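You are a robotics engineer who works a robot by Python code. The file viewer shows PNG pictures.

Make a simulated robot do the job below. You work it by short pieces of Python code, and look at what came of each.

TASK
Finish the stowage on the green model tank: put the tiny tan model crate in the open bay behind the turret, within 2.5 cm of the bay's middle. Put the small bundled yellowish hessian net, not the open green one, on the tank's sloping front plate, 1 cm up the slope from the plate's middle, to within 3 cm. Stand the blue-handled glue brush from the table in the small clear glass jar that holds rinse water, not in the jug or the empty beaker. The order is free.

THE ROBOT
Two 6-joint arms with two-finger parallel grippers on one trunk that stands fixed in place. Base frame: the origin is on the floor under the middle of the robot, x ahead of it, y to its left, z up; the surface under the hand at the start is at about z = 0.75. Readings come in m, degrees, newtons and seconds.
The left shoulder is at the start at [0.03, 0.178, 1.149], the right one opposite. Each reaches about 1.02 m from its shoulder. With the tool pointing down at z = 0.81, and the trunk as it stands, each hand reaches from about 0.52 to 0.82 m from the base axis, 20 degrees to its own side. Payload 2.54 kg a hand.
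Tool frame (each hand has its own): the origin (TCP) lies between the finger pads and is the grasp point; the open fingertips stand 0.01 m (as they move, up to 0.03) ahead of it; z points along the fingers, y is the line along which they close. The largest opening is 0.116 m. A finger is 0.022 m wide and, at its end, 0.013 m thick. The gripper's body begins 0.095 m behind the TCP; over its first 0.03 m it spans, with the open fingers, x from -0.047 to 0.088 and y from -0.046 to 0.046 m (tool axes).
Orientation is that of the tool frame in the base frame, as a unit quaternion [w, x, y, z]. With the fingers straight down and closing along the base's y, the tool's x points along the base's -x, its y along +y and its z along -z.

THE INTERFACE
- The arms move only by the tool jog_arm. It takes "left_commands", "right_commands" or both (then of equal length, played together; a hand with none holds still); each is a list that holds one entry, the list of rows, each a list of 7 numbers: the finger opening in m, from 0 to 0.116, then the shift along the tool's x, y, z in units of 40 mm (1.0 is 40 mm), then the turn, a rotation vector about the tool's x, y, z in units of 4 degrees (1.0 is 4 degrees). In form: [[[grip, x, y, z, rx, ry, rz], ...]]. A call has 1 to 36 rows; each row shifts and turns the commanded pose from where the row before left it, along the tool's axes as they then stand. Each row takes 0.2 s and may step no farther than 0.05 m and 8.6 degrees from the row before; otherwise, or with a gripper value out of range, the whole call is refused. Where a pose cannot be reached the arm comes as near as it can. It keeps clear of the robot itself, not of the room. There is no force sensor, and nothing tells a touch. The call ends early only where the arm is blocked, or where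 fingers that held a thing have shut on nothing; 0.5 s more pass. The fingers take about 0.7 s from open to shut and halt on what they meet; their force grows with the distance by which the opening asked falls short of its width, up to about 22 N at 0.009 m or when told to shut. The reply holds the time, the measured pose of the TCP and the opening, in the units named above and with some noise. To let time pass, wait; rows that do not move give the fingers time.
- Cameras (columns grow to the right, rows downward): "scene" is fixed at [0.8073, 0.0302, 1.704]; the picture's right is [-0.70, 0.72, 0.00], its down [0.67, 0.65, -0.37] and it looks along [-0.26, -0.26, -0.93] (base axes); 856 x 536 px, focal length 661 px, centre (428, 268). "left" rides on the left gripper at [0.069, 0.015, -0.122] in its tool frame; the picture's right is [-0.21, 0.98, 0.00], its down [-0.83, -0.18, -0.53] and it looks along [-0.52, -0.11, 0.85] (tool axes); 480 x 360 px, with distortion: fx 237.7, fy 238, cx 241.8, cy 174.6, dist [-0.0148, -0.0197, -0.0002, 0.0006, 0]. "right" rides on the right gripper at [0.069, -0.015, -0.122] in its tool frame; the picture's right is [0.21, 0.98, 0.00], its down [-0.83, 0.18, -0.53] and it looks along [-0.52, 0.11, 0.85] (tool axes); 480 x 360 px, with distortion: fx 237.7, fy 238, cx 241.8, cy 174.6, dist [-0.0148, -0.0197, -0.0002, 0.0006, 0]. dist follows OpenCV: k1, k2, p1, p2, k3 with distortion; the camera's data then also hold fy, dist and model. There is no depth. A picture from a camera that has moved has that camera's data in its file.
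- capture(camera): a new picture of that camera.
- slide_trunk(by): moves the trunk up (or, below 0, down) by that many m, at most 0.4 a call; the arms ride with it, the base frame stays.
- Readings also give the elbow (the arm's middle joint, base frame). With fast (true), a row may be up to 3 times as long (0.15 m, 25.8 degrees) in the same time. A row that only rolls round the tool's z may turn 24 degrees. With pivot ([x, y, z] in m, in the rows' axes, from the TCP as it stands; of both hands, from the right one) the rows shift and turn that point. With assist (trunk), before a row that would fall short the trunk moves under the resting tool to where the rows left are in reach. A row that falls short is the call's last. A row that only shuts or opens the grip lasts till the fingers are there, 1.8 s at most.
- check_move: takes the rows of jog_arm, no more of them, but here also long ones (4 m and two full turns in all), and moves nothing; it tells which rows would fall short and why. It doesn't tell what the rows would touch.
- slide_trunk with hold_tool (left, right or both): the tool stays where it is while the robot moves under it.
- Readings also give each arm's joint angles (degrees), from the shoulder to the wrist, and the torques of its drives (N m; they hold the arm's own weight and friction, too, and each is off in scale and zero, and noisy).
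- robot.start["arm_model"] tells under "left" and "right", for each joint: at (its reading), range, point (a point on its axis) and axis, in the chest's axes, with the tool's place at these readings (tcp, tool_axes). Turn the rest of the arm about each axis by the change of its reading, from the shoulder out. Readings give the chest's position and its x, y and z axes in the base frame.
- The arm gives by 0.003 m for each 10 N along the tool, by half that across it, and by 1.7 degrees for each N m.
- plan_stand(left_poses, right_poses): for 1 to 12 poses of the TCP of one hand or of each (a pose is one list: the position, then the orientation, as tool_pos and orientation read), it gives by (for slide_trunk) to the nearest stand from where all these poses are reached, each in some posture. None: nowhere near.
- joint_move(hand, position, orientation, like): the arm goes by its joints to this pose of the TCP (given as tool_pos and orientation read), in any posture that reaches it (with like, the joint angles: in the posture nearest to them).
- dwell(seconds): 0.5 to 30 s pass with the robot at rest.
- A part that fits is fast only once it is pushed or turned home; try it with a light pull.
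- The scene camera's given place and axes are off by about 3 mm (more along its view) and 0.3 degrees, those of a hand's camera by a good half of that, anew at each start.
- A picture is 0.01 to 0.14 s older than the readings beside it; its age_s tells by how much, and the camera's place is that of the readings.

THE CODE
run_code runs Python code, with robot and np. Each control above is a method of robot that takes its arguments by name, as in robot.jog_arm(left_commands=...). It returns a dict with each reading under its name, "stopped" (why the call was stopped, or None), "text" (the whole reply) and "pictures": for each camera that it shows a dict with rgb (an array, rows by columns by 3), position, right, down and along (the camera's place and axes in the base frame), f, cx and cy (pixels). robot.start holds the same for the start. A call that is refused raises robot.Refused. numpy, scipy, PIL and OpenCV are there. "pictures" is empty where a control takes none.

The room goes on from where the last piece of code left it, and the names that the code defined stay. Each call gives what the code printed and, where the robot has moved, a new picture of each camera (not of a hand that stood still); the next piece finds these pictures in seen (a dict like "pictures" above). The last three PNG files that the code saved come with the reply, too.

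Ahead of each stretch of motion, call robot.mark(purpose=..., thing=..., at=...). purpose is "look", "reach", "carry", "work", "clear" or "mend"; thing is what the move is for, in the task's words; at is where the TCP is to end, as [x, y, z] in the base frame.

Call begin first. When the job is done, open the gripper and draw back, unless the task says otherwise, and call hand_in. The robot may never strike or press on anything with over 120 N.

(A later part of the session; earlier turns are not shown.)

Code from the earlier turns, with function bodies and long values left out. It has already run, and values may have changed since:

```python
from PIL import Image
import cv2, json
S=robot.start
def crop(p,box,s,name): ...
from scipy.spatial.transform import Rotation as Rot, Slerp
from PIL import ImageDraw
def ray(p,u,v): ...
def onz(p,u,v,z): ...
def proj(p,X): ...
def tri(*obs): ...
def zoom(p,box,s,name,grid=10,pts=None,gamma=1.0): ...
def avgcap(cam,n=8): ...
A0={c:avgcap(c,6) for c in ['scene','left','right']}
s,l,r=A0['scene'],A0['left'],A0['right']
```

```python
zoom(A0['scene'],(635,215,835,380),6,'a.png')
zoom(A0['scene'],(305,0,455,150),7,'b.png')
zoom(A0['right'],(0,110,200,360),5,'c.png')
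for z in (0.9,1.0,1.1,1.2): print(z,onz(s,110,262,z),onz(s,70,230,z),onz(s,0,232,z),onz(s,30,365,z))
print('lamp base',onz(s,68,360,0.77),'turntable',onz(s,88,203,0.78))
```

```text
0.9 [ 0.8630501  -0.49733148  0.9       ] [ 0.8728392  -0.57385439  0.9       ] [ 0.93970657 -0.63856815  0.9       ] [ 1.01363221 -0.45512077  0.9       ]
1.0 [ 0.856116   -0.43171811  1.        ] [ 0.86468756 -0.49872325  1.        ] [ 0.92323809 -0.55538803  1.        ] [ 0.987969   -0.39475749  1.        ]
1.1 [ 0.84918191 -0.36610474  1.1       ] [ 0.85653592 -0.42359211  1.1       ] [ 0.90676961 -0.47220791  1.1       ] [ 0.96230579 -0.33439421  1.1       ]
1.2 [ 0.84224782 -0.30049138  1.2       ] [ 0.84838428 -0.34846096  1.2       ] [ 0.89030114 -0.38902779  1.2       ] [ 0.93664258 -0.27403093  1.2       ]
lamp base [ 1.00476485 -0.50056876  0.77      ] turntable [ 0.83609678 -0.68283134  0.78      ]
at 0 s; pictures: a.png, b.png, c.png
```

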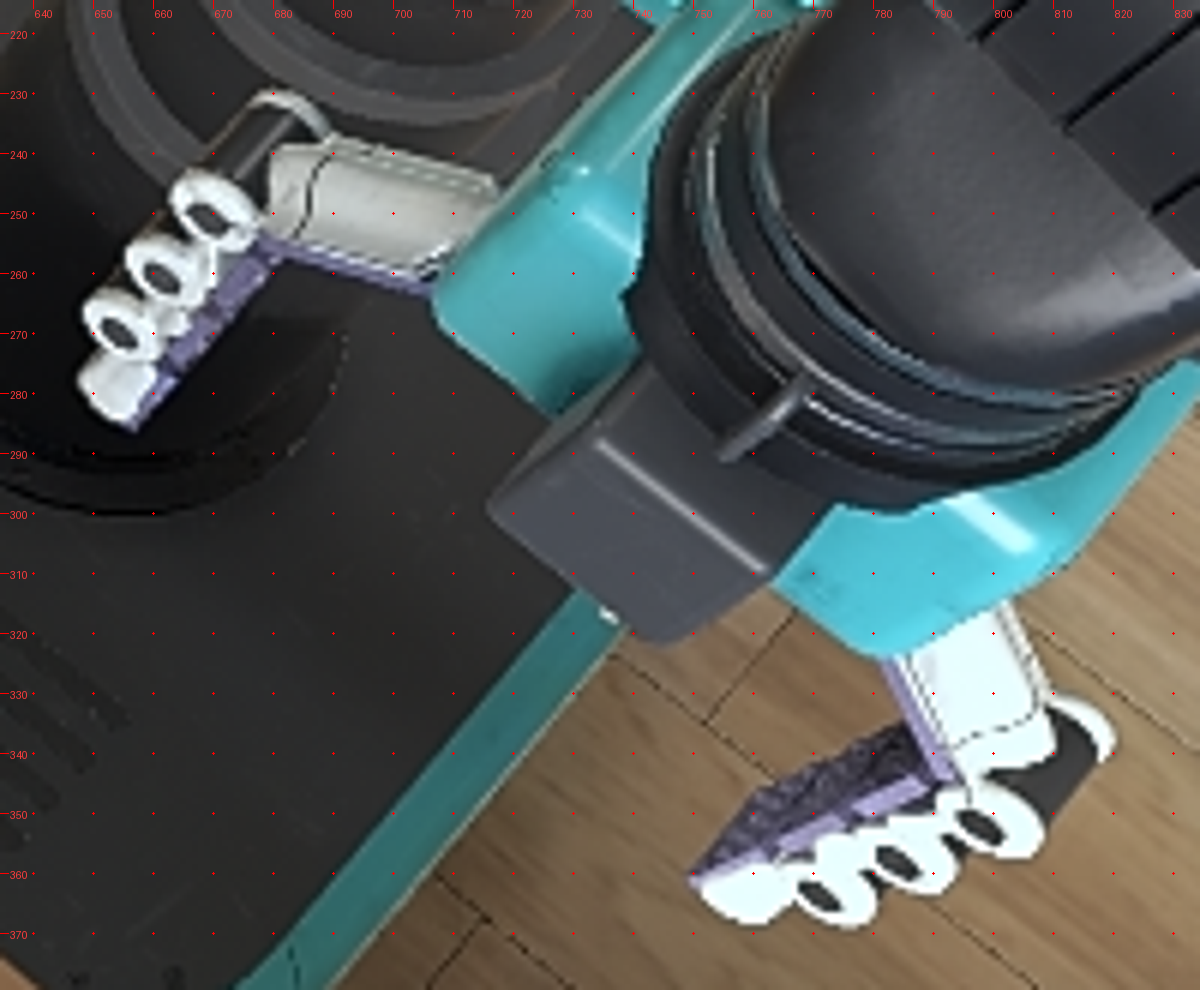

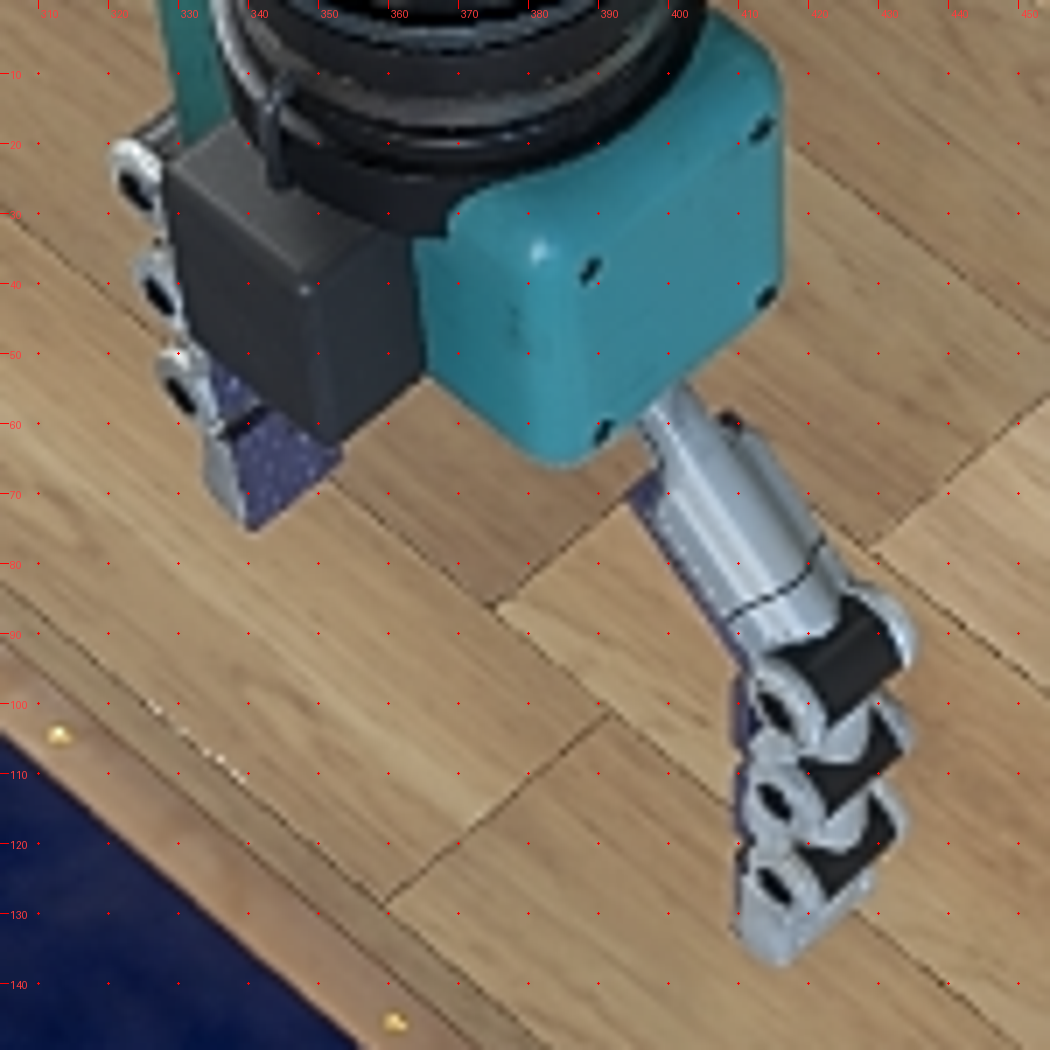

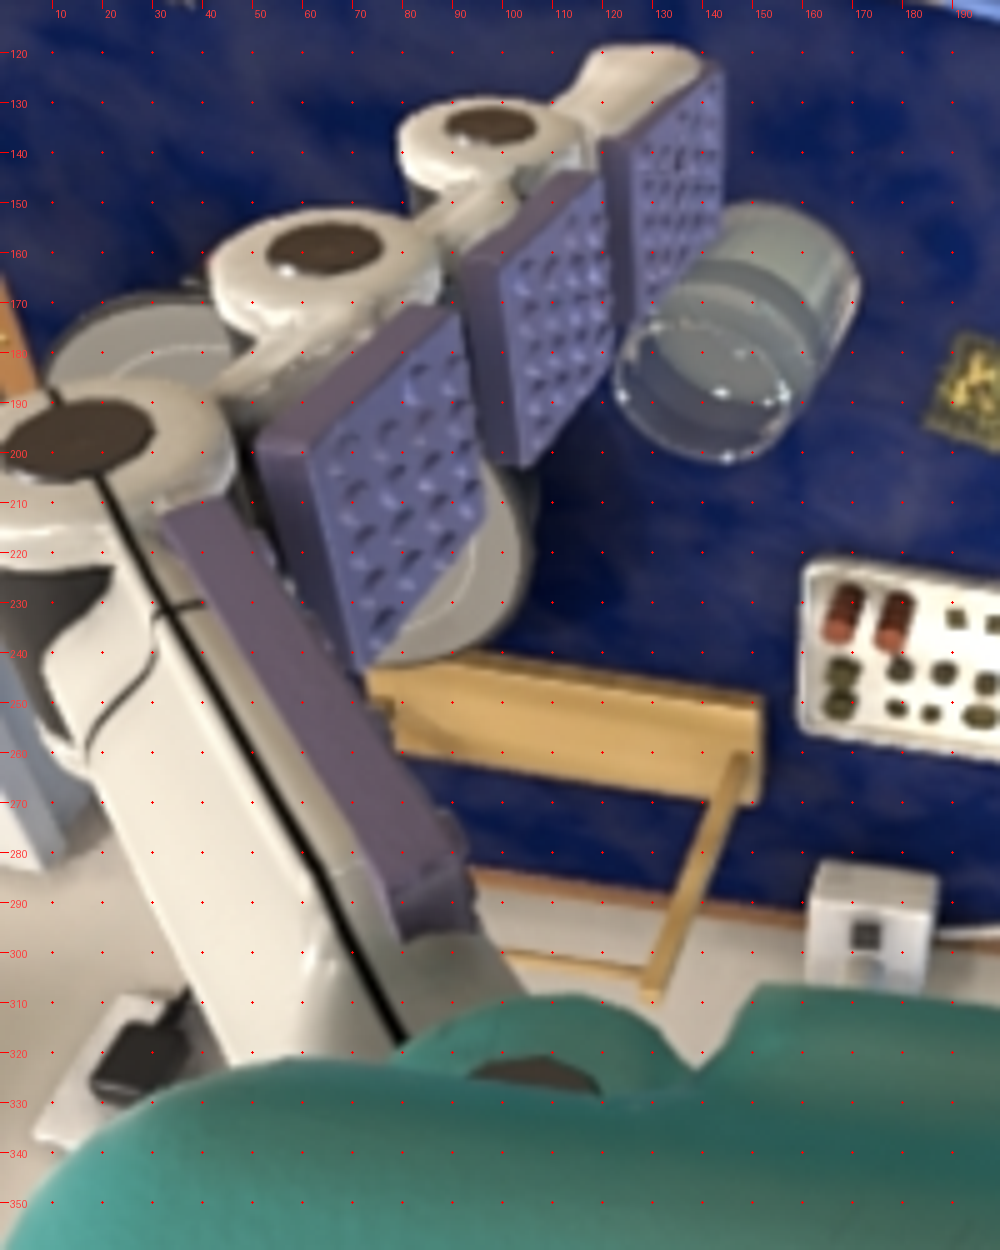

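```python
def q2R(q): return Rot.from_quat([q[1],q[2],q[3],q[0]])
def R2q(R):
    q=R.as_quat(); return [float(q[3]),float(q[0]),float(q[1]),float(q[2])]
DOWN=q2R([0,0,1,0])
def Rz(a): return Rot.from_euler('z',a,degrees=True)
def Rax(ax,a): ax=np.array(ax,float); return Rot.from_rotvec(ax/np.linalg.norm(ax)*np.radians(a))
last=robot.start
def pose(h='right',st=None):
    st=st or last
    return np.array(st[h+'_tool_pos'],float),q2R(st[h+'_orientation'])
def rows_from(p0,R0,poses):
    rows=[];p,R=p0,R0
    for (pn,Rn,g) in poses:
        d=R.inv().apply(pn-p)/0.04; w=np.degrees((R.inv()*Rn).as_rotvec())/4
        rows.append([float(np.clip(g,0,0.116))]+[float(x) for x in d]+[float(x) for x in w]); p,R=pn,Rn
    return rows
from scipy.ndimage import gaussian_filter1d
def plan(p0,R0,g0,wps,v=0.035,w=7.0,blend=0.8,nmin=2):
    # wps: list of (pos,R,grip); rounded polyline with eased ends
    P=[np.array(p0,float)]+[np.array(a[0],float) for a in wps];Rs=[R0]+[a[1] for a in wps];G=[g0]+[a[2] for a in wps]
    T=[0]
    for i in range(1,len(P)):
        T.append(T[-1]+max(np.linalg.norm(P[i]-P[i-1])/v,np.degrees((Rs[i-1].inv()*Rs[i]).magnitude())/w,1e-3))
    T=np.array(T);N=800;t=np.linspace(0,T[-1],N)
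    pp=np.stack([np.interp(t,T,[q[k] for q in P]) for k in range(3)],1)
    qq=Slerp(T,Rot.concatenate(Rs))(np.clip(t,0,T[-1])).as_quat()
    for i in range(1,N):
        if qq[i]@qq[i-1]<0: qq[i]*=-1
    if len(wps)>1:
        sg=min(blend/T[-1]*N,N/5)
        def sm(a):
            e=np.concatenate([2*a[0]-a[:0:-1],a,2*a[-1]-a[-2::-1]]);return gaussian_filter1d(e,sg,axis=0)[N-1:2*N-1]
        pp=sm(pp);qq=sm(qq)
    n=max(nmin,int(np.ceil(T[-1]+2)))
    sp=np.minimum(1,np.minimum((np.arange(n)+1)/2.5,(n-np.arange(n))/3.0));u=np.cumsum(sp)/sp.sum()*T[-1]
    out=[]
    for x in u:
        out.append((np.array([np.interp(x,t,pp[:,k]) for k in range(3)]),Rot.from_quat([np.interp(x,t,qq[:,k]) for k in range(4)]),float(np.interp(x,T,G))))
    return out
grip={'right':0.116,'left':0.116}
def show(st,h='right'):
    p,R=pose(h,st);print('t',st['time'],'stop',st['stopped'],'pos',p,'z',R.apply([0,0,1]).round(3),'x',R.apply([1,0,0]).round(3),'open',st[h+'_opening'],'\n  j',st[h+'_joint angles'],'tq',st[h+'_joint torques'],'chest',st['chest position'])
def run_rows(rows,h='right'):
    global last
    last=robot.jog_arm(**{h+'_commands':[rows]});grip[h]=rows[-1][0];show(last,h);return last
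def mk(wps,h='right',**k):
    p0,R0=pose(h);return rows_from(p0,R0,plan(p0,R0,grip[h],wps,**k))
def go(wps,h='right',**k): return run_rows(mk(wps,h,**k),h)
def chk(wps,h='right'):
    p0,R0=pose(h);print(robot.check_move(**{h+'_commands':[rows_from(p0,R0,[(np.array(a,float),b,c) for a,b,c in wps])]})['text'])
def intool(p,st,u,v,axis,val,h='right'):
    o,d=ray(p,u,v);t,R=pose(h,st);o=R.inv().apply(o-t);d=R.inv().apply(d)
    return (o+d*(val-o[axis])/d[axis]).round(4)
for uv,x in [((143.5,123),.011),((144,154),-.011),((336,162),.011),((322,188.5),-.011)]:
    print(intool(r,S,*uv,0,x),intool(r,S,*uv,1,0.058*np.sign(uv[0]-240)))
a=onz(s,389,273,.756);b=onz(s,404,293,.756);print(a,b,np.degrees(np.arctan2(*(b-a)[1::-1])))
a=onz(s,391,287.5,.756);b=onz(s,403.5,277.5,.756);print(a,b,np.linalg.norm(a-b))
# top-down rectified view
def ortho(p,xr,yr,z,res=0.0002):
    xs=np.arange(xr[1],xr[0],-res);ys=np.arange(yr[1],yr[0],-res)
    X,Y=np.meshgrid(xs,ys,indexing='ij');uv=proj(p,np.stack([X.ravel(),Y.ravel(),np.full(X.size,z)],1)).astype(np.float32)
    im=cv2.remap(p['rgb'],uv[:,0].reshape(X.shape),uv[:,1].reshape(X.shape),cv2.INTER_CUBIC)
    im=Image.fromarray(im);d=ImageDraw.Draw(im)
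    for x in np.arange(np.ceil(xr[0]*100),xr[1]*100)/100:
        d.text((2,(xr[1]-x)/res-4),'%.2f'%x,fill=(255,80,80))
        for y in np.arange(np.ceil(yr[0]*100),yr[1]*100)/100:
            a,b=(yr[1]-y)/res,(xr[1]-x)/res;d.ellipse([a-1,b-1,a+1,b+1],fill=(255,0,0))
    for y in np.arange(np.ceil(yr[0]*100),yr[1]*100)/100: d.text(((yr[1]-y)/res-10,2),'%.2f'%y,fill=(255,80,80))
    return im
def hcat(ims,name):
    W=sum(i.width for i in ims);H=max(i.height for i in ims);o=Image.new('RGB',(W,H));x=0
    for i in ims:o.paste(i,(x,0));x+=i.width
    o.save(name)
hcat([ortho(p,(.54,.62),(-.295,-.21),.754) for p in (s,l,r)],'a.png')
Rn=Rz(-102)*DOWN
Rp=Rax([0.18,0.98,0],-32)*Rz(-100.5)*DOWN
print(Rp.apply([0,0,1]))
chk([([.582,-.25,.86],Rn,.05),([.582,-.25,.78],Rn,.05),([.582,-.25,.86],Rn,.05),([.675,-.015,.83],Rp,.05),([.724,-.242,.86],Rz(-90)*DOWN,.05),([.724,-.242,.775],Rz(-90)*DOWN,.05),([.793,-.035,.88],Rz(-10)*DOWN,.05),([.793,-.035,.83],Rz(-10)*DOWN,.05)])
```

```text
[ 0.011  -0.062   0.0115] [ 0.0163 -0.058  -0.0002]
[-0.011  -0.0624  0.0136] [-0.0032 -0.058   0.0007]
[0.011  0.0586 0.0118] [0.0115 0.058  0.0108]
[-0.011   0.0584  0.0126] [-0.0105  0.058   0.0119]
[ 0.58515901 -0.26877392  0.756     ] [ 0.5921956  -0.22920578  0.756     ] 79.91623592575164
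[ 0.59969821 -0.24970684  0.756     ] [ 0.57487699 -0.24754035  0.756     ] 0.024915590851152483
[ 0.52120059 -0.09573072 -0.8480481 ]
right hand would fall short: row 4, 8 (row 4: the arm would meet the other arm; short by 0.004 m and 0.0 degrees; the last pose is in reach with the trunk moved by -0.05 m; with assist the robot looks for a place from which the rows are in reach)
at 0 s; pictures: scene, a.png
```

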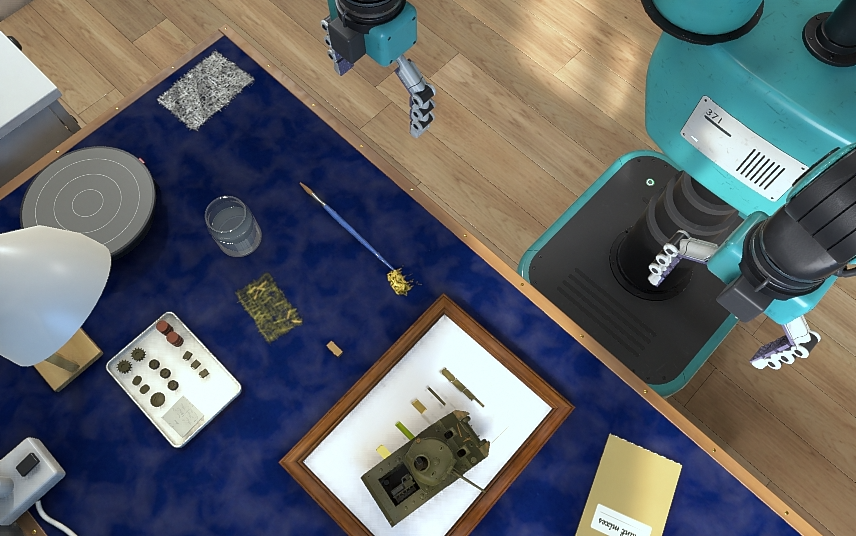

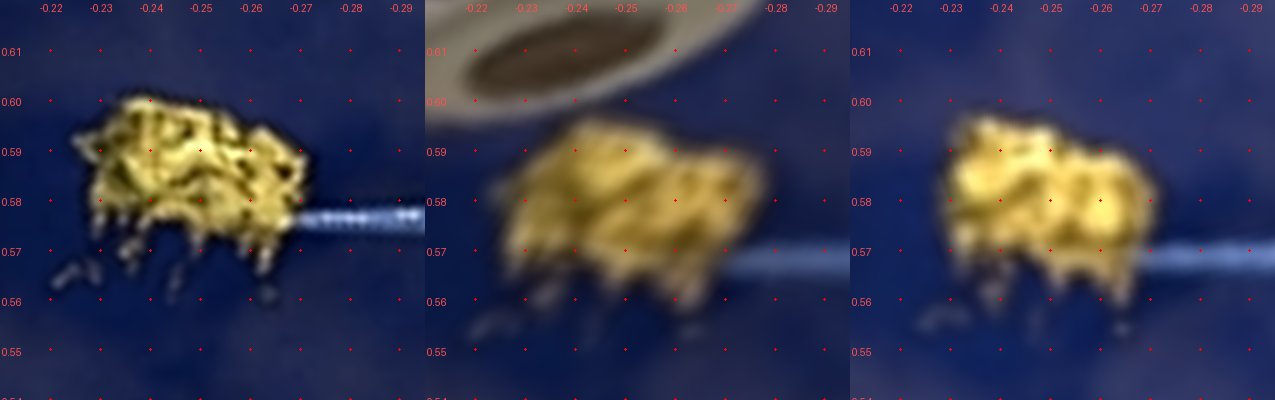

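```python
def Rb(phi,beta): return Rz(phi)*Rax([0,1,0],-beta)*Rz(180)*DOWN
PP=[([.582,-.25,.775],Rn),([.724,-.242,.775],Rz(-90)*DOWN),([.795,-.035,.89],Rz(-10)*DOWN),([.80,-.035,.825],Rz(-10)*DOWN),
    ([.569,-.36,.772],Rb(90,-20)),([.569,-.36,.772],Rb(90,0)),([.70,-.475,1.0],Rb(20,65)),([.75,-.465,.87],Rb(20,40))]
print(robot.plan_stand(right_poses=[list(p)+R2q(R) for p,R in PP])['text'])
for p,R in PP: print(p,robot.plan_stand(right_poses=[list(p)+R2q(R)])['text'])
```

```text
by: None
[0.582, -0.25, 0.775] by: 0.0
[0.724, -0.242, 0.775] by: -0.1
[0.795, -0.035, 0.89] by: None
[0.8, -0.035, 0.825] by: None
[0.569, -0.36, 0.772] by: 0.0
[0.569, -0.36, 0.772] by: 0.0
[0.7, -0.475, 1.0] by: 0.0
[0.75, -0.465, 0.87] by: 0.0
at 0 s; pictures: scene
```

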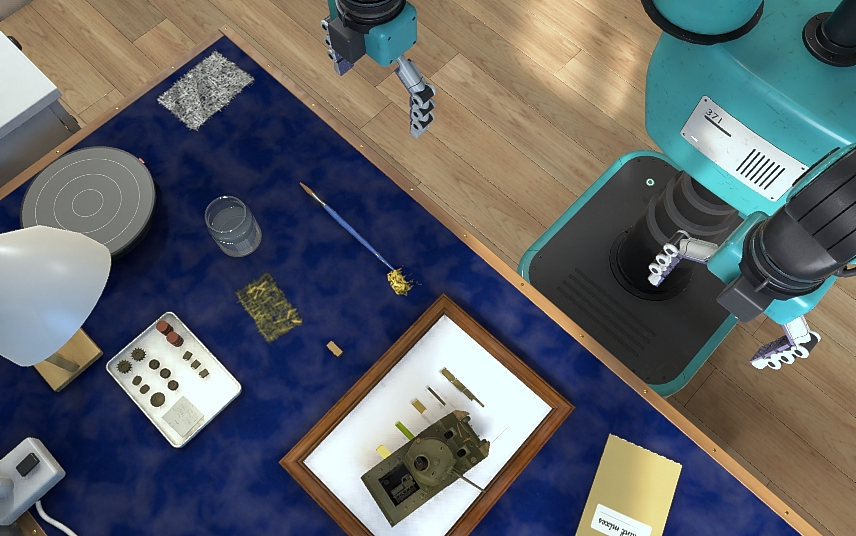

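```python
for lean in (5,7,10):
    Rbay=Rax([0.18,0.98,0],-lean)*Rz(-10)*DOWN
    print(lean,robot.plan_stand(right_poses=[[.795,-.035,.825]+R2q(Rbay)])['text'])
    chk([([.72,-.242,.86],Rz(-90)*DOWN,.05),([.72,-.242,.77],Rz(-90)*DOWN,.05),([.72,-.242,.86],Rz(-90)*DOWN,.05),([.79,-.035,.88],Rbay,.05),([.795,-.035,.82],Rbay,.05)])
for tilt in (25,30,34):
    Rp=Rax([0.18,0.98,0],-tilt)*Rz(-100.5)*DOWN
    chk([([.582,-.25,.86],Rn,.05),([.665,-.015,.88],Rp,.03),([.68,-.015,.825],Rp,.03)])
```

```text
5 by: None
every row is in reach
7 by: None
every row is in reach
10 by: -0.1
every row is in reach
every row is in reach
right hand would fall short: row 2, 3 (row 2: the arm would meet the other arm; short by 0.006 m and 1.0 degrees; another posture of the arm reaches the last pose; with assist the robot looks for a place from which the rows are in reach)
right hand would fall short: row 2, 3 (row 2: the arm would meet the other arm; short by 0.013 m and 2.0 degrees; the last pose is in reach with the trunk moved by 0.05 m; with assist the robot looks for a place from which the rows are in reach)
at 0 s; pictures: scene
```

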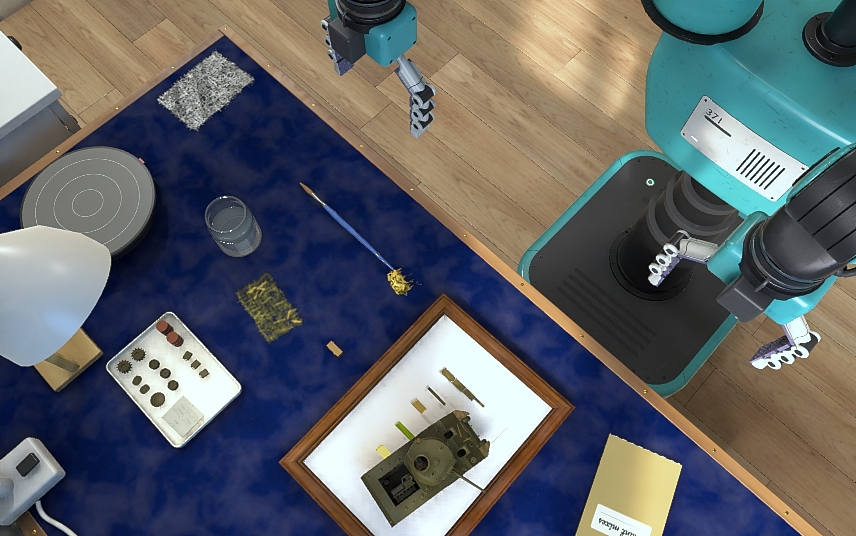

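```python
robot.mark(purpose='reach',thing='small bundled yellowish hessian net',at=[0.581,-0.249,0.778])
Rn=Rz(-101)*DOWN
go([([.575,-.257,.90],Rn,.05),([.581,-.249,.83],Rn,.048)],w=7.5)
st1=last
A1={c:avgcap(c,5) for c in ['scene','left','right']}
zoom(A1['right'],(130,60,350,230),5,'a.png')
zoom(A1['left'],(0,130,140,280),7,'b.png')
```

```text
t 5.0 stop None pos [ 0.5816 -0.2497  0.8317] z [ 0.004 -0.002 -1.   ] x [ 0.186  0.983 -0.001] open 0.049 
  j [7.3, 53.3, 0.0, 149.0, 0.0, 89.6, 93.4] tq [0.94, -30.47, -2.19, -11.7, 0.06, 0.15, -0.02] chest [0.0038, 0.0005, 1.1466]
at 5 s; pictures: scene, right, a.png, b.png
```

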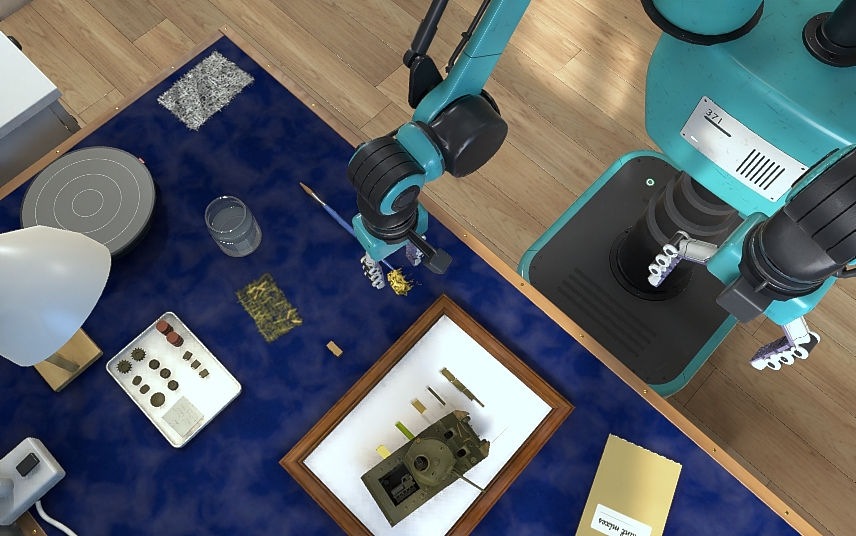

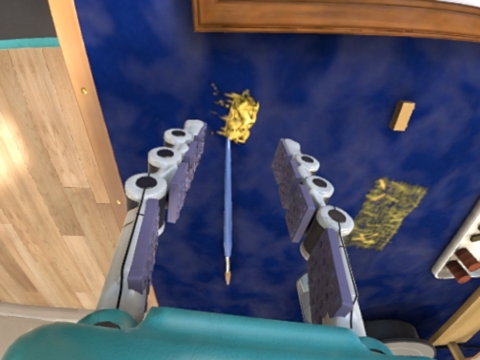

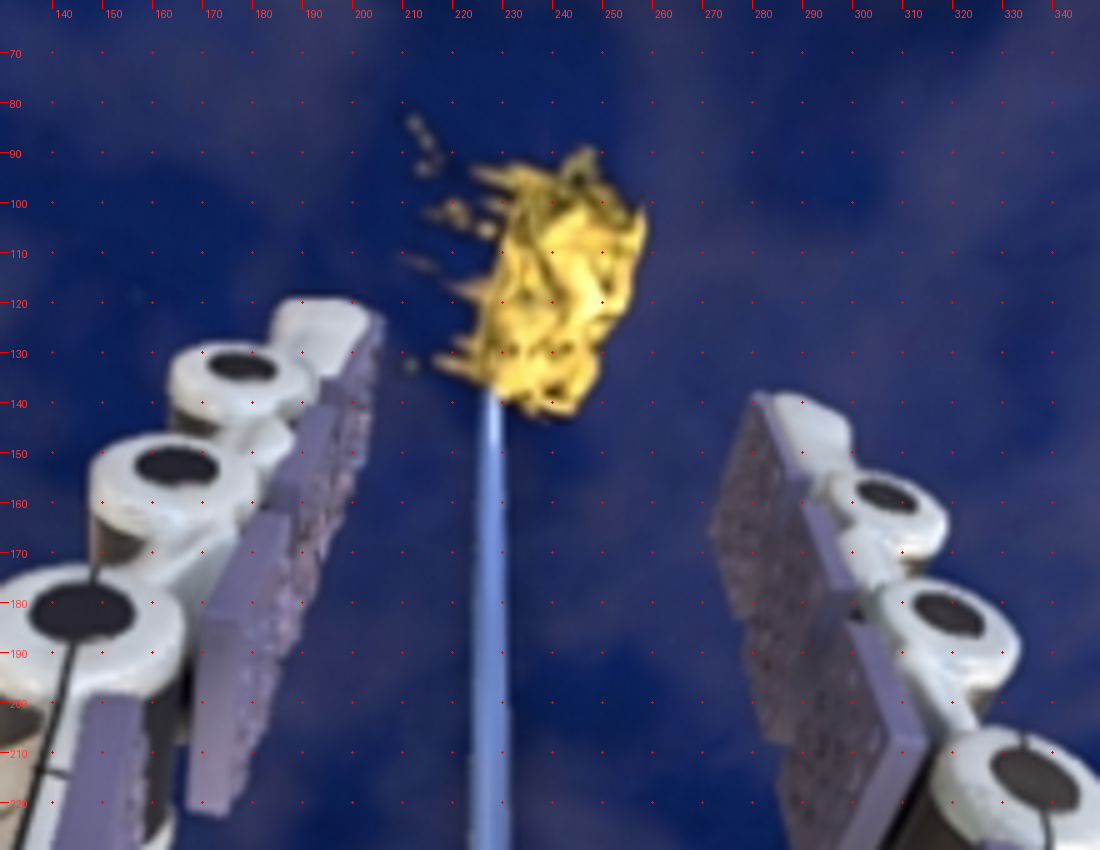

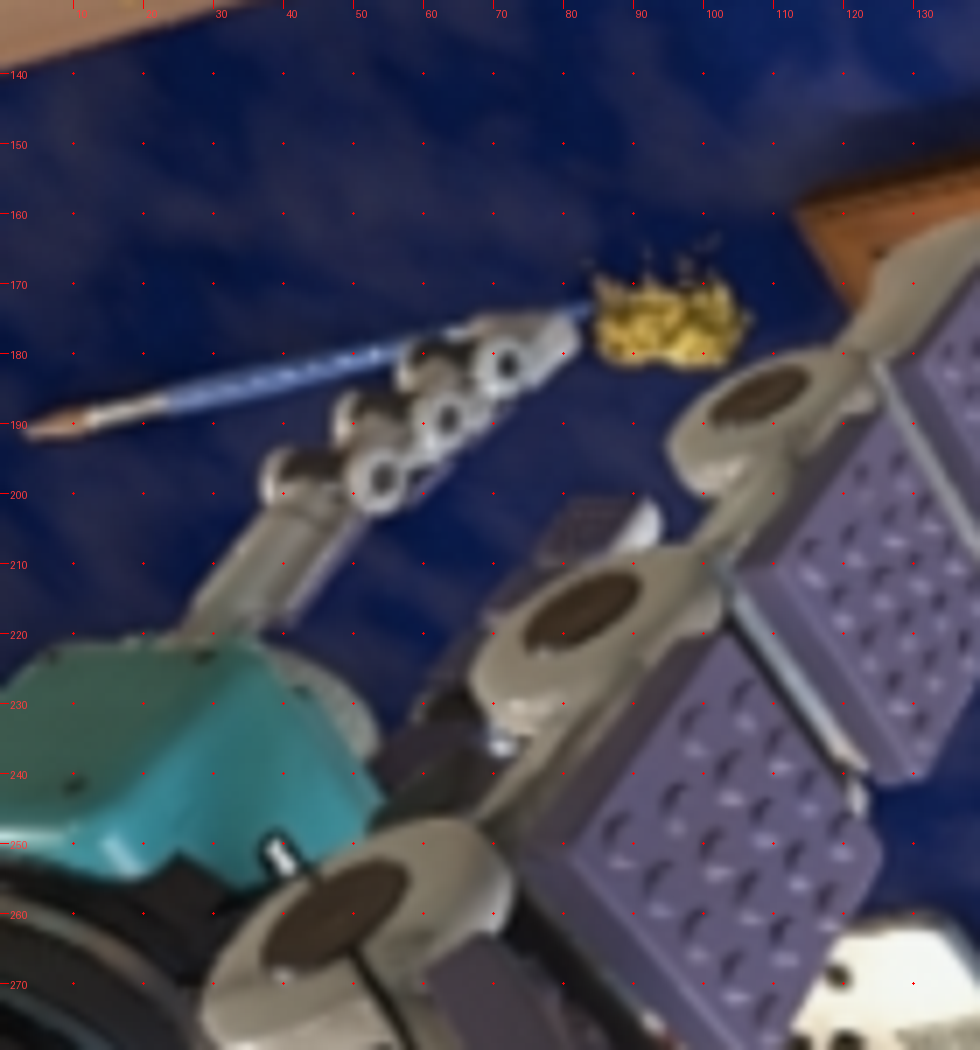

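```python
r1=A1['right']
for uv,x in [((206,122),.011),((202.5,150),-.011),((280.5,138),.011),((271.5,164),-.011)]:
    print(intool(r1,st1,*uv,0,x))
print(r1['position'],st1['pictures']['right']['position'] if st1['pictures'] else None)
print('brush tip',tri((r1,228,285),(l,3.5,191),(r,153.8,101.7)))
print('handle end',tri((r1,228.2,138),(l,84,173.2),(r,275,126.7)))
print('strand',tri((r1,212.5,84),(l,102.3,163.3),(r,299,125)))
print('strand2',tri((r1,211.7,132.4),(l,83.7,167),(r,279,120)))
hcat([ortho(p,(.5,.85),(-.52,-.18),.745,res=0.0007) for p in (s,r,r1)],'a.png')
zoom(r1,(380,90,430,140),18,'b.png',grid=5)
zoom(r1,(200,225,260,295),12,'c.png',grid=5)
```

```text
[ 0.011  -0.0283  0.0346]
[-0.011  -0.028   0.0353]
[0.011  0.0248 0.0337]
[-0.011   0.0246  0.0344]
[ 0.5784 -0.1768  0.9537] None
brush tip (array([ 0.5685, -0.4868,  0.7552]), [0.0009, 0.001, 0.0004])
handle end (array([ 0.5679, -0.2671,  0.7547]), [0.0035, 0.003, 0.0007])
strand (array([ 0.5564, -0.222 ,  0.7487]), [0.0034, 0.0018, 0.0021])
strand2 (array([ 0.5543, -0.2626,  0.7522]), [0.0028, 0.0019, 0.0013])
at 5 s; pictures: a.png, b.png, c.png
```

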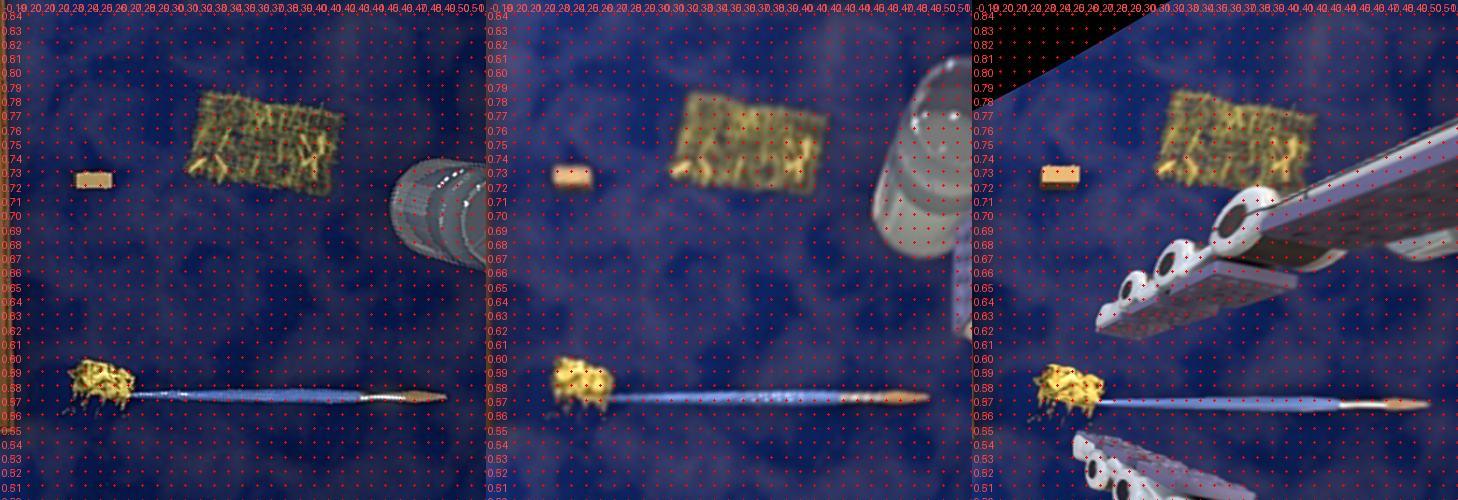

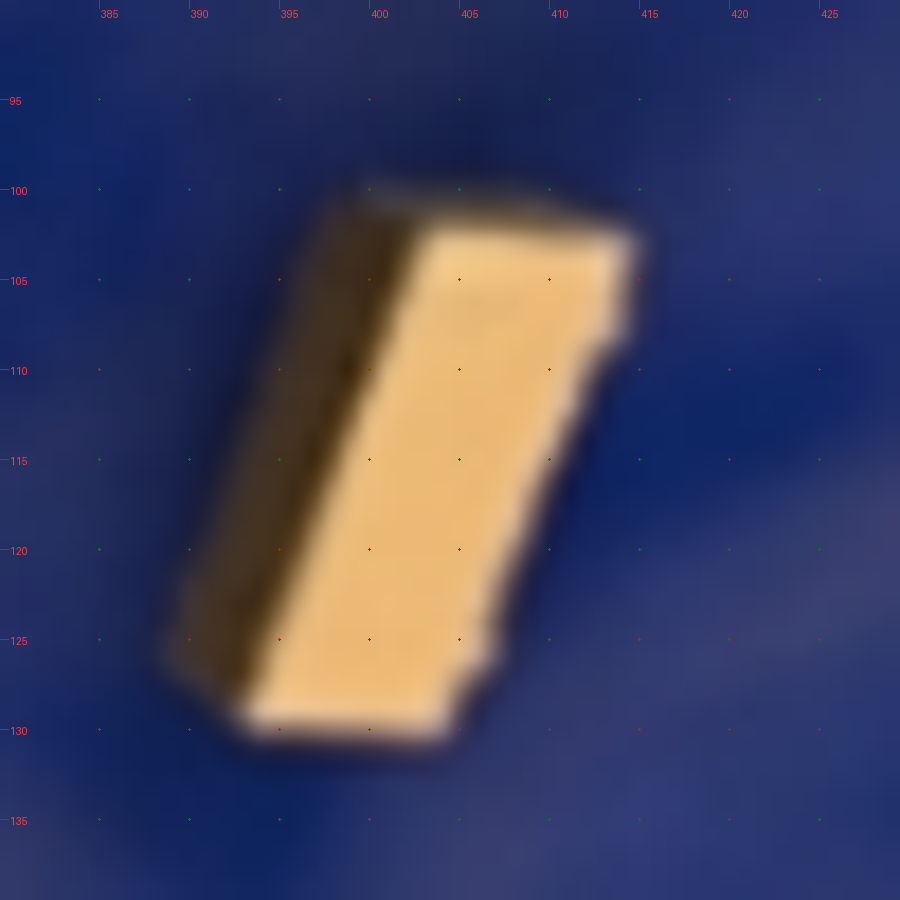

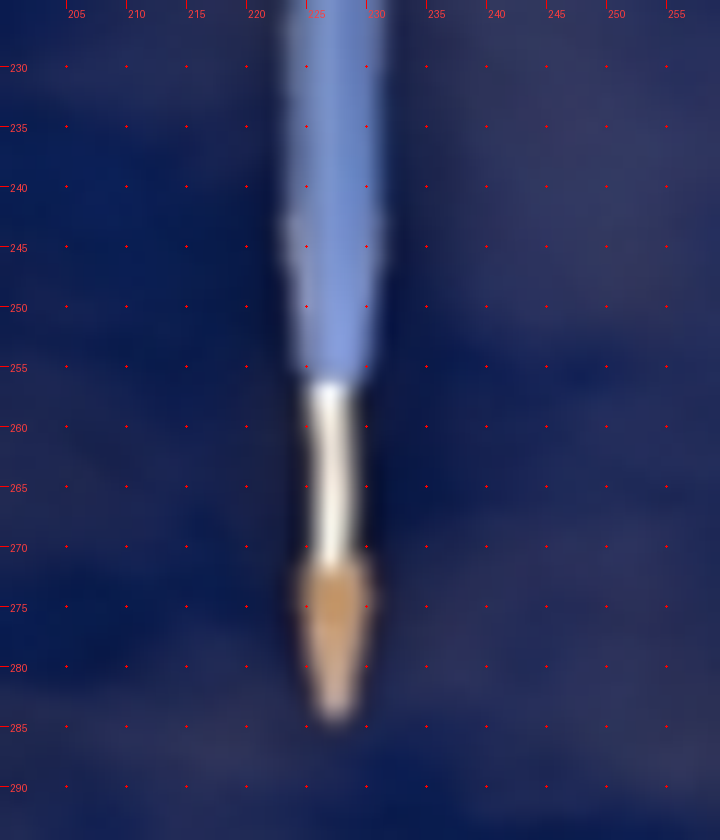

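```python
from scipy.optimize import least_squares
def orth_arr(p,c,z,half,res):
    g=np.arange(-half,half+res/2,res);X,Y=np.meshgrid(c[0]+g,c[1]+g,indexing='ij')
    W=np.stack([X.ravel(),Y.ravel(),np.full(X.size,z)],1)
    D=W-p['position'];dep=D@p['along']
    if (dep/np.linalg.norm(D,axis=1)).min()<0.55: return None
    uv=proj(p,W).astype(np.float32);H,Wd=p['rgb'].shape[:2]
    if uv.min()<2 or uv[:,0].max()>Wd-3 or uv[:,1].max()>H-3: return None
    return cv2.remap(p['rgb'].astype(np.float32),uv[:,0].reshape(X.shape),uv[:,1].reshape(X.shape),cv2.INTER_LINEAR)
def iscloth(a): return a is not None and ((a[...,2]>a[...,0]+12)&(a[...,0]<72)&(a[...,1]<75)).mean()>0.998
def match(ref,p,c,z,half=0.022,res=0.001,m=10):
    a=orth_arr(ref,c,z,half,res);b=orth_arr(p,c,z,half+m*res,res)
    if not iscloth(a) or b is None: return None
    f=lambda x:cv2.GaussianBlur(x[...,0],(0,0),1.5)
    R=cv2.matchTemplate(f(b),f(a),cv2.TM_CCOEFF_NORMED);i,j=np.unravel_index(R.argmax(),R.shape)
    if R[i,j]<0.93 or min(i,j)==0 or i==R.shape[0]-1 or j==R.shape[1]-1: return None
    if not iscloth(b[i:i+a.shape[0],j:j+a.shape[1]]): return None
    g=np.array([R[i+1,j]-R[i-1,j],R[i,j+1]-R[i,j-1]])/2
    h=(R[i+1,j+1]+R[i-1,j-1]-R[i+1,j-1]-R[i-1,j+1])/4
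    Hs=np.array([[R[i+1,j]+R[i-1,j]-2*R[i,j],h],[h,R[i,j+1]+R[i,j-1]-2*R[i,j]]])
    d=-np.linalg.solve(Hs,g)
    if abs(d).max()>1: return None
    return proj(p,[c[0]+(i+d[0]-m)*res,c[1]+(j+d[1]-m)*res,z])[0]
views=[('scene',s),('left',l),('right',r),('right',r1)]
def collect(views):
    M=[]
    for x in np.arange(.52,1.05,.03):
        for y in np.arange(-.7,.35,.03):
            for k in range(1,len(views)):
                uv=match(s,views[k][1],(x,y),.748)
                if uv is not None: M.append((k,proj(s,[x,y,.748])[0],uv))
    return M
M=collect(views);print([sum(m[0]==k for m in M) for k in range(len(views))])
def corr(p,e):
    B=np.stack([p['right'],p['down'],p['along']],1);B2=B@Rot.from_rotvec(e[3:6]).as_matrix()
    q=dict(p);q['position']=p['position']+B@e[:3];q['right'],q['down'],q['along']=B2.T;return q
ci={'scene':0,'left':1,'right':2}
tipobs=[(2,S,(143.5,123),1,-1),(2,S,(144,154),-1,-1),(2,S,(336,162),1,1),(2,S,(322,188.5),-1,1),(3,st1,(206,122),1,-1),(3,st1,(202.5,150),-1,-1),(3,st1,(280.5,138),1,1),(3,st1,(271.5,164),-1,1)]
def fit(views,M):
    nv=len(views)
    def cams(x): return [corr(corr(p,x[6*ci[c]:6*ci[c]+6]),x[22+6*k:28+6*k]) for k,(c,p) in enumerate(views)]
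    def res(x):
        C=cams(x);o=[]
        for k in range(1,nv):
            mm=[m for m in M if m[0]==k]
            if not mm: continue
            uv=np.array([m[1] for m in mm]);c=C[0]
            d=np.outer((uv[:,0]-c['cx'])/c['f'],c['right'])+np.outer((uv[:,1]-c['cy'])/c['f'],c['down'])+c['along']
            X=c['position']+d*((x[18]-c['position'][2])/d[:,2])[:,None]
            o+=list(((proj(C[k],X)-np.array([m[2] for m in mm]))/0.4).ravel())
        for k,st,uv,sx,sy in tipobs:
            t,R=pose('right',st);X=t+R.apply([.011*sx,sy*(st['right_opening']/2+x[19]),x[20] if k==2 else x[21]])
            o+=list((proj(C[k],X)[0]-uv)/1.0)
        o+=list(x[0:6]/([.003,.003,.006]+[.005]*3))+list(x[6:18]/(([.0018]*3+[.003]*3)*2))+list(x[22:]/(([.0003]*3+[.0008]*3)*nv))
        o+=[x[19]/.002,(x[20]-.01)/.003,(x[18]-.75)/.01]
        return np.array(o)
    x0=np.zeros(22+6*nv);x0[18]=.748;x0[20]=.01;x0[21]=.033
    f=least_squares(res,x0,loss='soft_l1',x_scale=1e-3)
    sd=np.sqrt(np.diag(np.linalg.inv(f.jac.T@f.jac)))
    print('rms',np.sqrt((f.fun**2).mean()));print(f.x[:18].reshape(3,6).round(4));print('table,pad,tip0,tip1',f.x[18:22].round(4),sd[18:22].round(4))
    return f.x,cams(f.x)
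E,C=fit(views,M)
def fix(c,p): return corr(p,E[6*ci[c]:6*ci[c]+6])
cs,cl,cr,cr1=C
print('brush tip',tri((cs,299.3,182),(cr1,227.5,284.5),(cl,3.5,191),(cr,153.8,101.7)))
print('ferrule/handle',tri((cs,324.7,204.8),(cl,23.5,186.7),(cr,188.7,109),(cr1,227,256.3)))
print('handle end',tri((cs,393.5,270),(cr1,228.2,138),(cl,84,173.2),(cr,275,126.7)))
print('bundle',tri((cs,398,282.5),(cl,95,176.5),(cr,282.5,135.5),(cr1,241,118)))
print('crate top',tri((cs,334,348.2),(cr,266,194.3),(cr1,403.6,116.2)))
print('jar rim',tri((cs,224.9,213.9),(cl,18,256.2),(cr,140,187.6)))
hcat([ortho(p,(.54,.62),(-.295,-.21),.758) for p in (cs,cl,cr,cr1)],'a.png')
```

```text
[0, 52, 104, 39]
rms 0.6234739123845502
[[ 0.0025 -0.0019  0.0008  0.      0.0022 -0.    ]
 [ 0.0011  0.0002 -0.0003 -0.0029  0.003   0.0002]
 [ 0.0016  0.0012  0.0017 -0.0031  0.002  -0.0023]]
table,pad,tip0,tip1 [0.7503 0.0011 0.01   0.0302] [0.0016 0.0004 0.0016 0.0021]
brush tip (array([ 0.5705, -0.4832,  0.7574]), [0.0003, 0.0003, 0.0005, 0.0004])
ferrule/handle (array([ 0.57  , -0.4226,  0.7585]), [0.0003, 0.0004, 0.0004, 0.0001])
handle end (array([ 0.5704, -0.2659,  0.7555]), [0.0015, 0.0009, 0.0022, 0.0011])
bundle (array([ 0.5818, -0.2465,  0.7573]), [0.0011, 0.0014, 0.0007, 0.0004])
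crate top (array([ 0.7204, -0.2398,  0.7578]), [0.0002, 0.0002, 0.0002])
jar rim (array([ 0.7004, -0.4798,  0.8348]), [0.0002, 0.0005, 0.0006])
at 5 s; pictures: a.png
```

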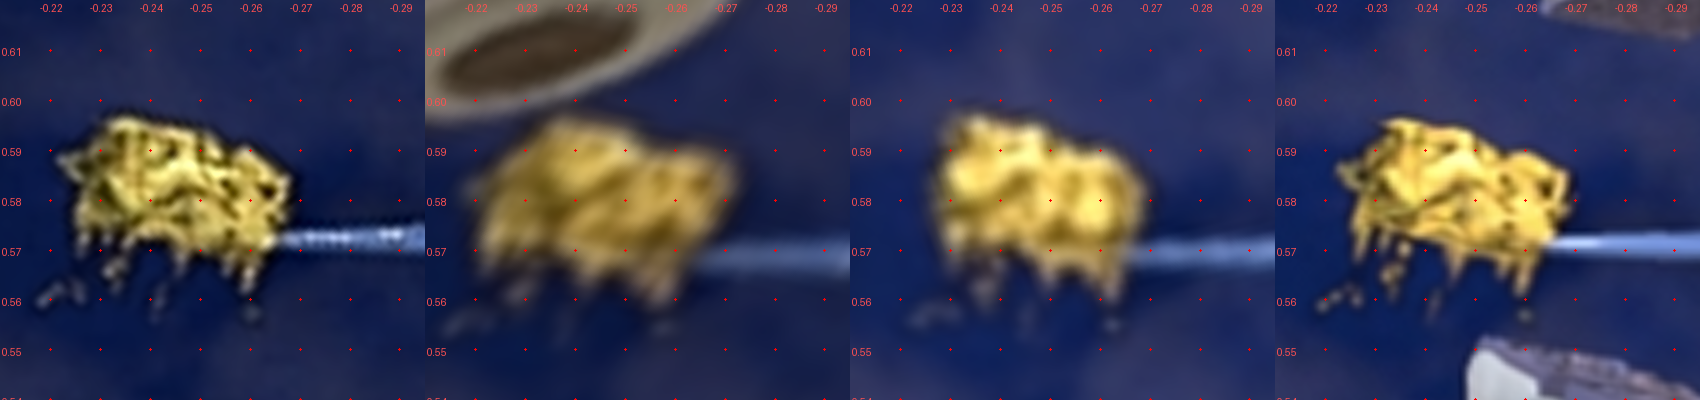

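```python
robot.mark(purpose='reach',thing='small bundled yellowish hessian net',at=[0.582,-0.2455,0.785])
Rn=Rz(-102)*DOWN
rows=mk([([.582,-.2455,.785],Rn,.048)],v=0.02)
rows+=[[0.015,0,0,0,0,0,0]]
run_rows(rows)
st2=last
A2={c:fix(c,avgcap(c,4)) for c in ['scene','left','right']}
zoom(A2['right'],(180,90,310,210),8,'a.png')
zoom(A2['left'],(40,140,140,230),9,'b.png')
```

```text
t 11.5 stop None pos [ 0.5794 -0.2448  0.7844] z [-0.001  0.002 -1.   ] x [0.209 0.978 0.001] open 0.0151 
  j [6.9, 60.0, 0.0, 153.6, 0.1, 89.9, 95.2] tq [1.3, -31.03, -2.33, -10.34, 0.07, 0.15, -0.05] chest [0.0047, -0.0004, 1.1468]
at 12 s; pictures: scene, right, a.png, b.png
```

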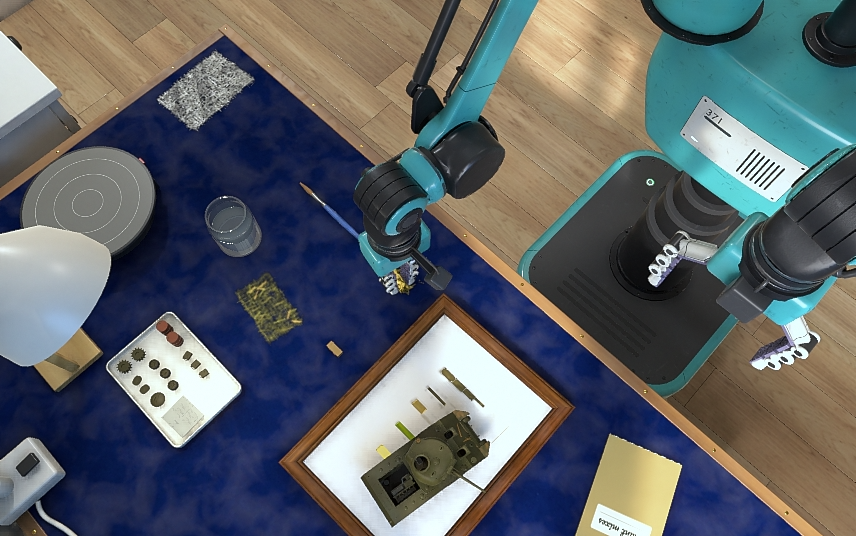

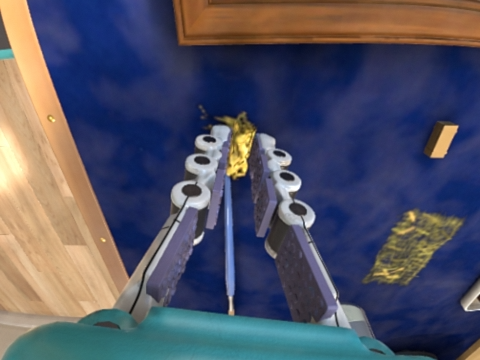

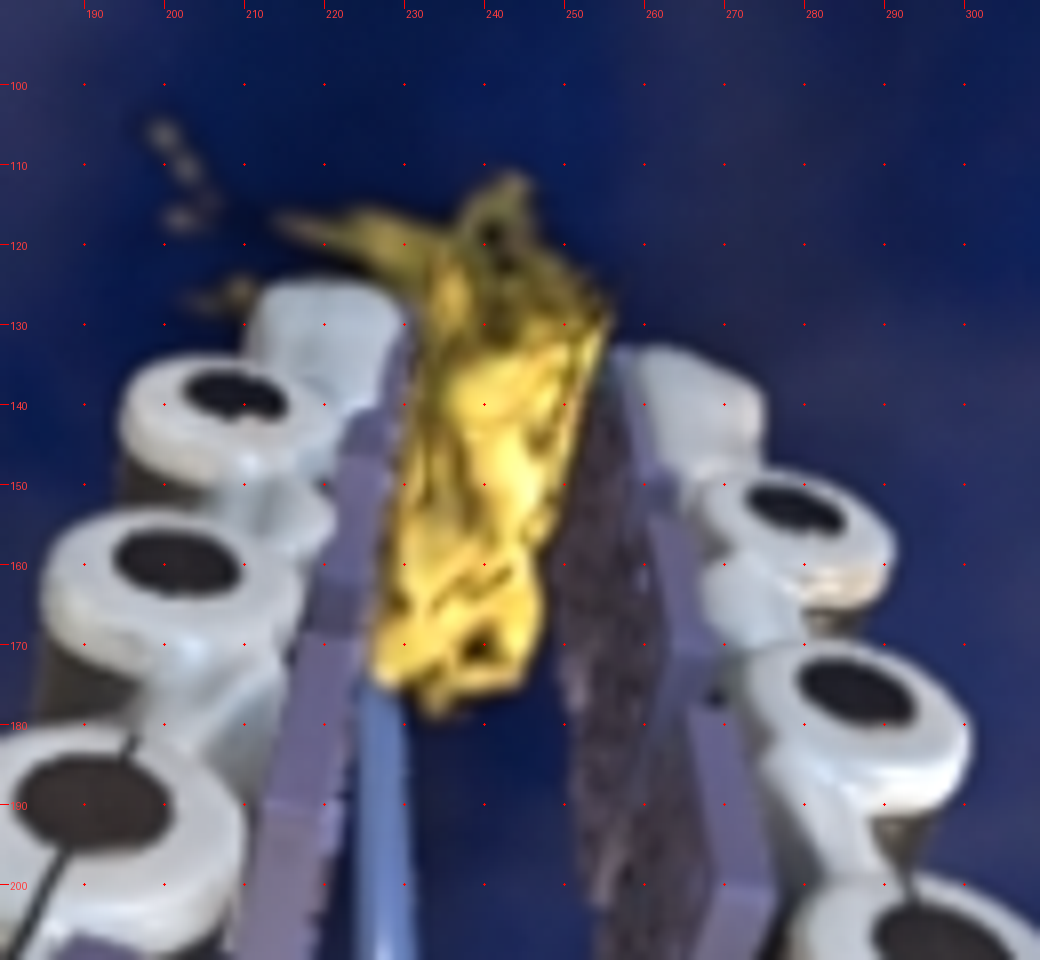

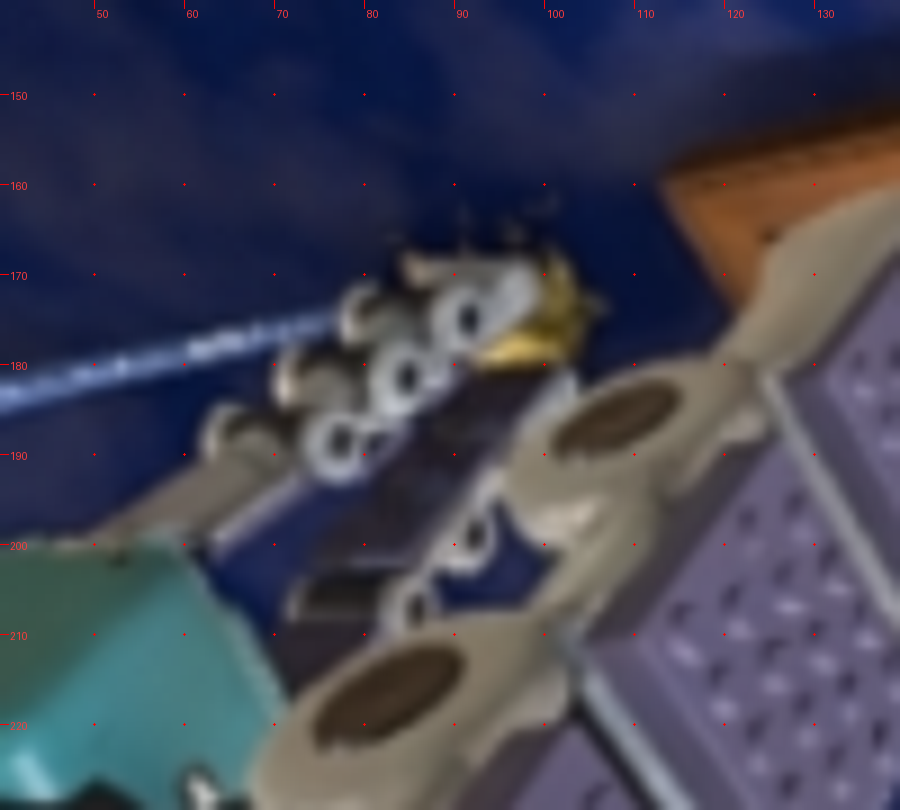

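```python
c_=robot.capture(camera='right');print({k:v for k,v in c_.items() if k!='pictures'});print(c_['pictures']['right']['position'])
raw2=avgcap('right',4)
views.append(('right',raw2));M=collect(views);print([sum(m[0]==k for m in M) for k in range(len(views))])
E,C=fit(views,M);cs,cl,cr,cr1,cr2=C
T={}
T['hR']=tri((cs,448,434.3),(cl,206.3,219.3));T['hL']=tri((cs,461,452.5),(cl,220.2,219.2))
T['cup']=tri((cs,420.5,463),(cl,212.7,244.6));T['gun']=tri((cs,485,491.5),(cl,248,224.2))
T['lowR']=tri((cs,452,412),(cl,195.5,206));T['lowL']=tri((cs,485,456.5),(cl,230,205.5))
T['topR']=tri((cs,439,420),(cl,195.5,219.5));T['topL']=tri((cs,471,466),(cl,231,219))
T['bayR']=tri((cs,378,479),(cl,208.3,252.2),(cr,336.5,249.5));T['bayL']=tri((cs,395.3,506),(cl,225.8,251.7),(cr,352,254.5))
T['rearR']=tri((cs,360.3,477.3),(cr,323.5,250.5));T['rearL']=tri((cs,391.7,526.7),(cl,234,254.5))
for k in T: print(k,T[k])
mid=np.mean([T[k][0] for k in ('lowR','lowL','topR','topL')],0);up=(T['topR'][0]+T['topL'][0]-T['lowR'][0]-T['lowL'][0])/2
print(mid,up,np.linalg.norm(up),np.degrees(np.arcsin(up[2]/np.linalg.norm(up))),np.degrees(np.arctan2(up[1],up[0])))
print(intool(cr2,st2,231.5,127.5,0,.011),intool(cr2,st2,255.5,133,0,.011))
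```

```text
{'stopped': None, 'text': 'taken', 'taken': ''}
[ 0.58   -0.1739  0.9074]
[0, 52, 104, 39, 18]
rms 0.6452085218058186
[[ 0.0023 -0.0027  0.0029 -0.      0.0019  0.0006]
 [-0.      0.0009  0.0002 -0.003   0.0023  0.0005]
 [ 0.0015  0.0012  0.0017 -0.0029  0.0013 -0.0021]]
table,pad,tip0,tip1 [0.7516 0.0008 0.0095 0.028 ] [0.0016 0.0004 0.0016 0.0022]
hR (array([ 0.6995, -0.0321,  0.8127]), [0.0001, 0.0001])
hL (array([ 0.7046, -0.0039,  0.8134]), [0.0001, 0.0001])
cup (array([ 0.752 , -0.0313,  0.8345]), [0.0, 0.0])
gun (array([0.7197, 0.0508, 0.8248]), [0.0003, 0.0003])
lowR (array([ 0.6726, -0.0494,  0.7975]), [0.0003, 0.0003])
lowL (array([0.6848, 0.0215, 0.7997]), [0.0002, 0.0002])
topR (array([ 0.6944, -0.0535,  0.8138]), [0.0, 0.0])
topL (array([0.7082, 0.0174, 0.814 ]), [0.0007, 0.0007])
bayR (array([ 0.8017, -0.0582,  0.8089]), [0.0012, 0.0008, 0.0016])
bayL (array([ 0.8085, -0.0181,  0.8101]), [0.0022, 0.0009, 0.0024])
rearR (array([ 0.8179, -0.0781,  0.8004]), [0.0007, 0.0007])
rearL (array([ 0.8312, -0.0053,  0.8017]), [0.0002, 0.0002])
[ 0.69    -0.016    0.80625] [ 0.0226 -0.0041  0.0153] 0.02759818834633901 33.66831155497436 -10.282535029273403
[ 0.011  -0.0069  0.0257] [0.011  0.0092 0.0249]
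at 12 s; pictures: none, as the robot has not moved
```

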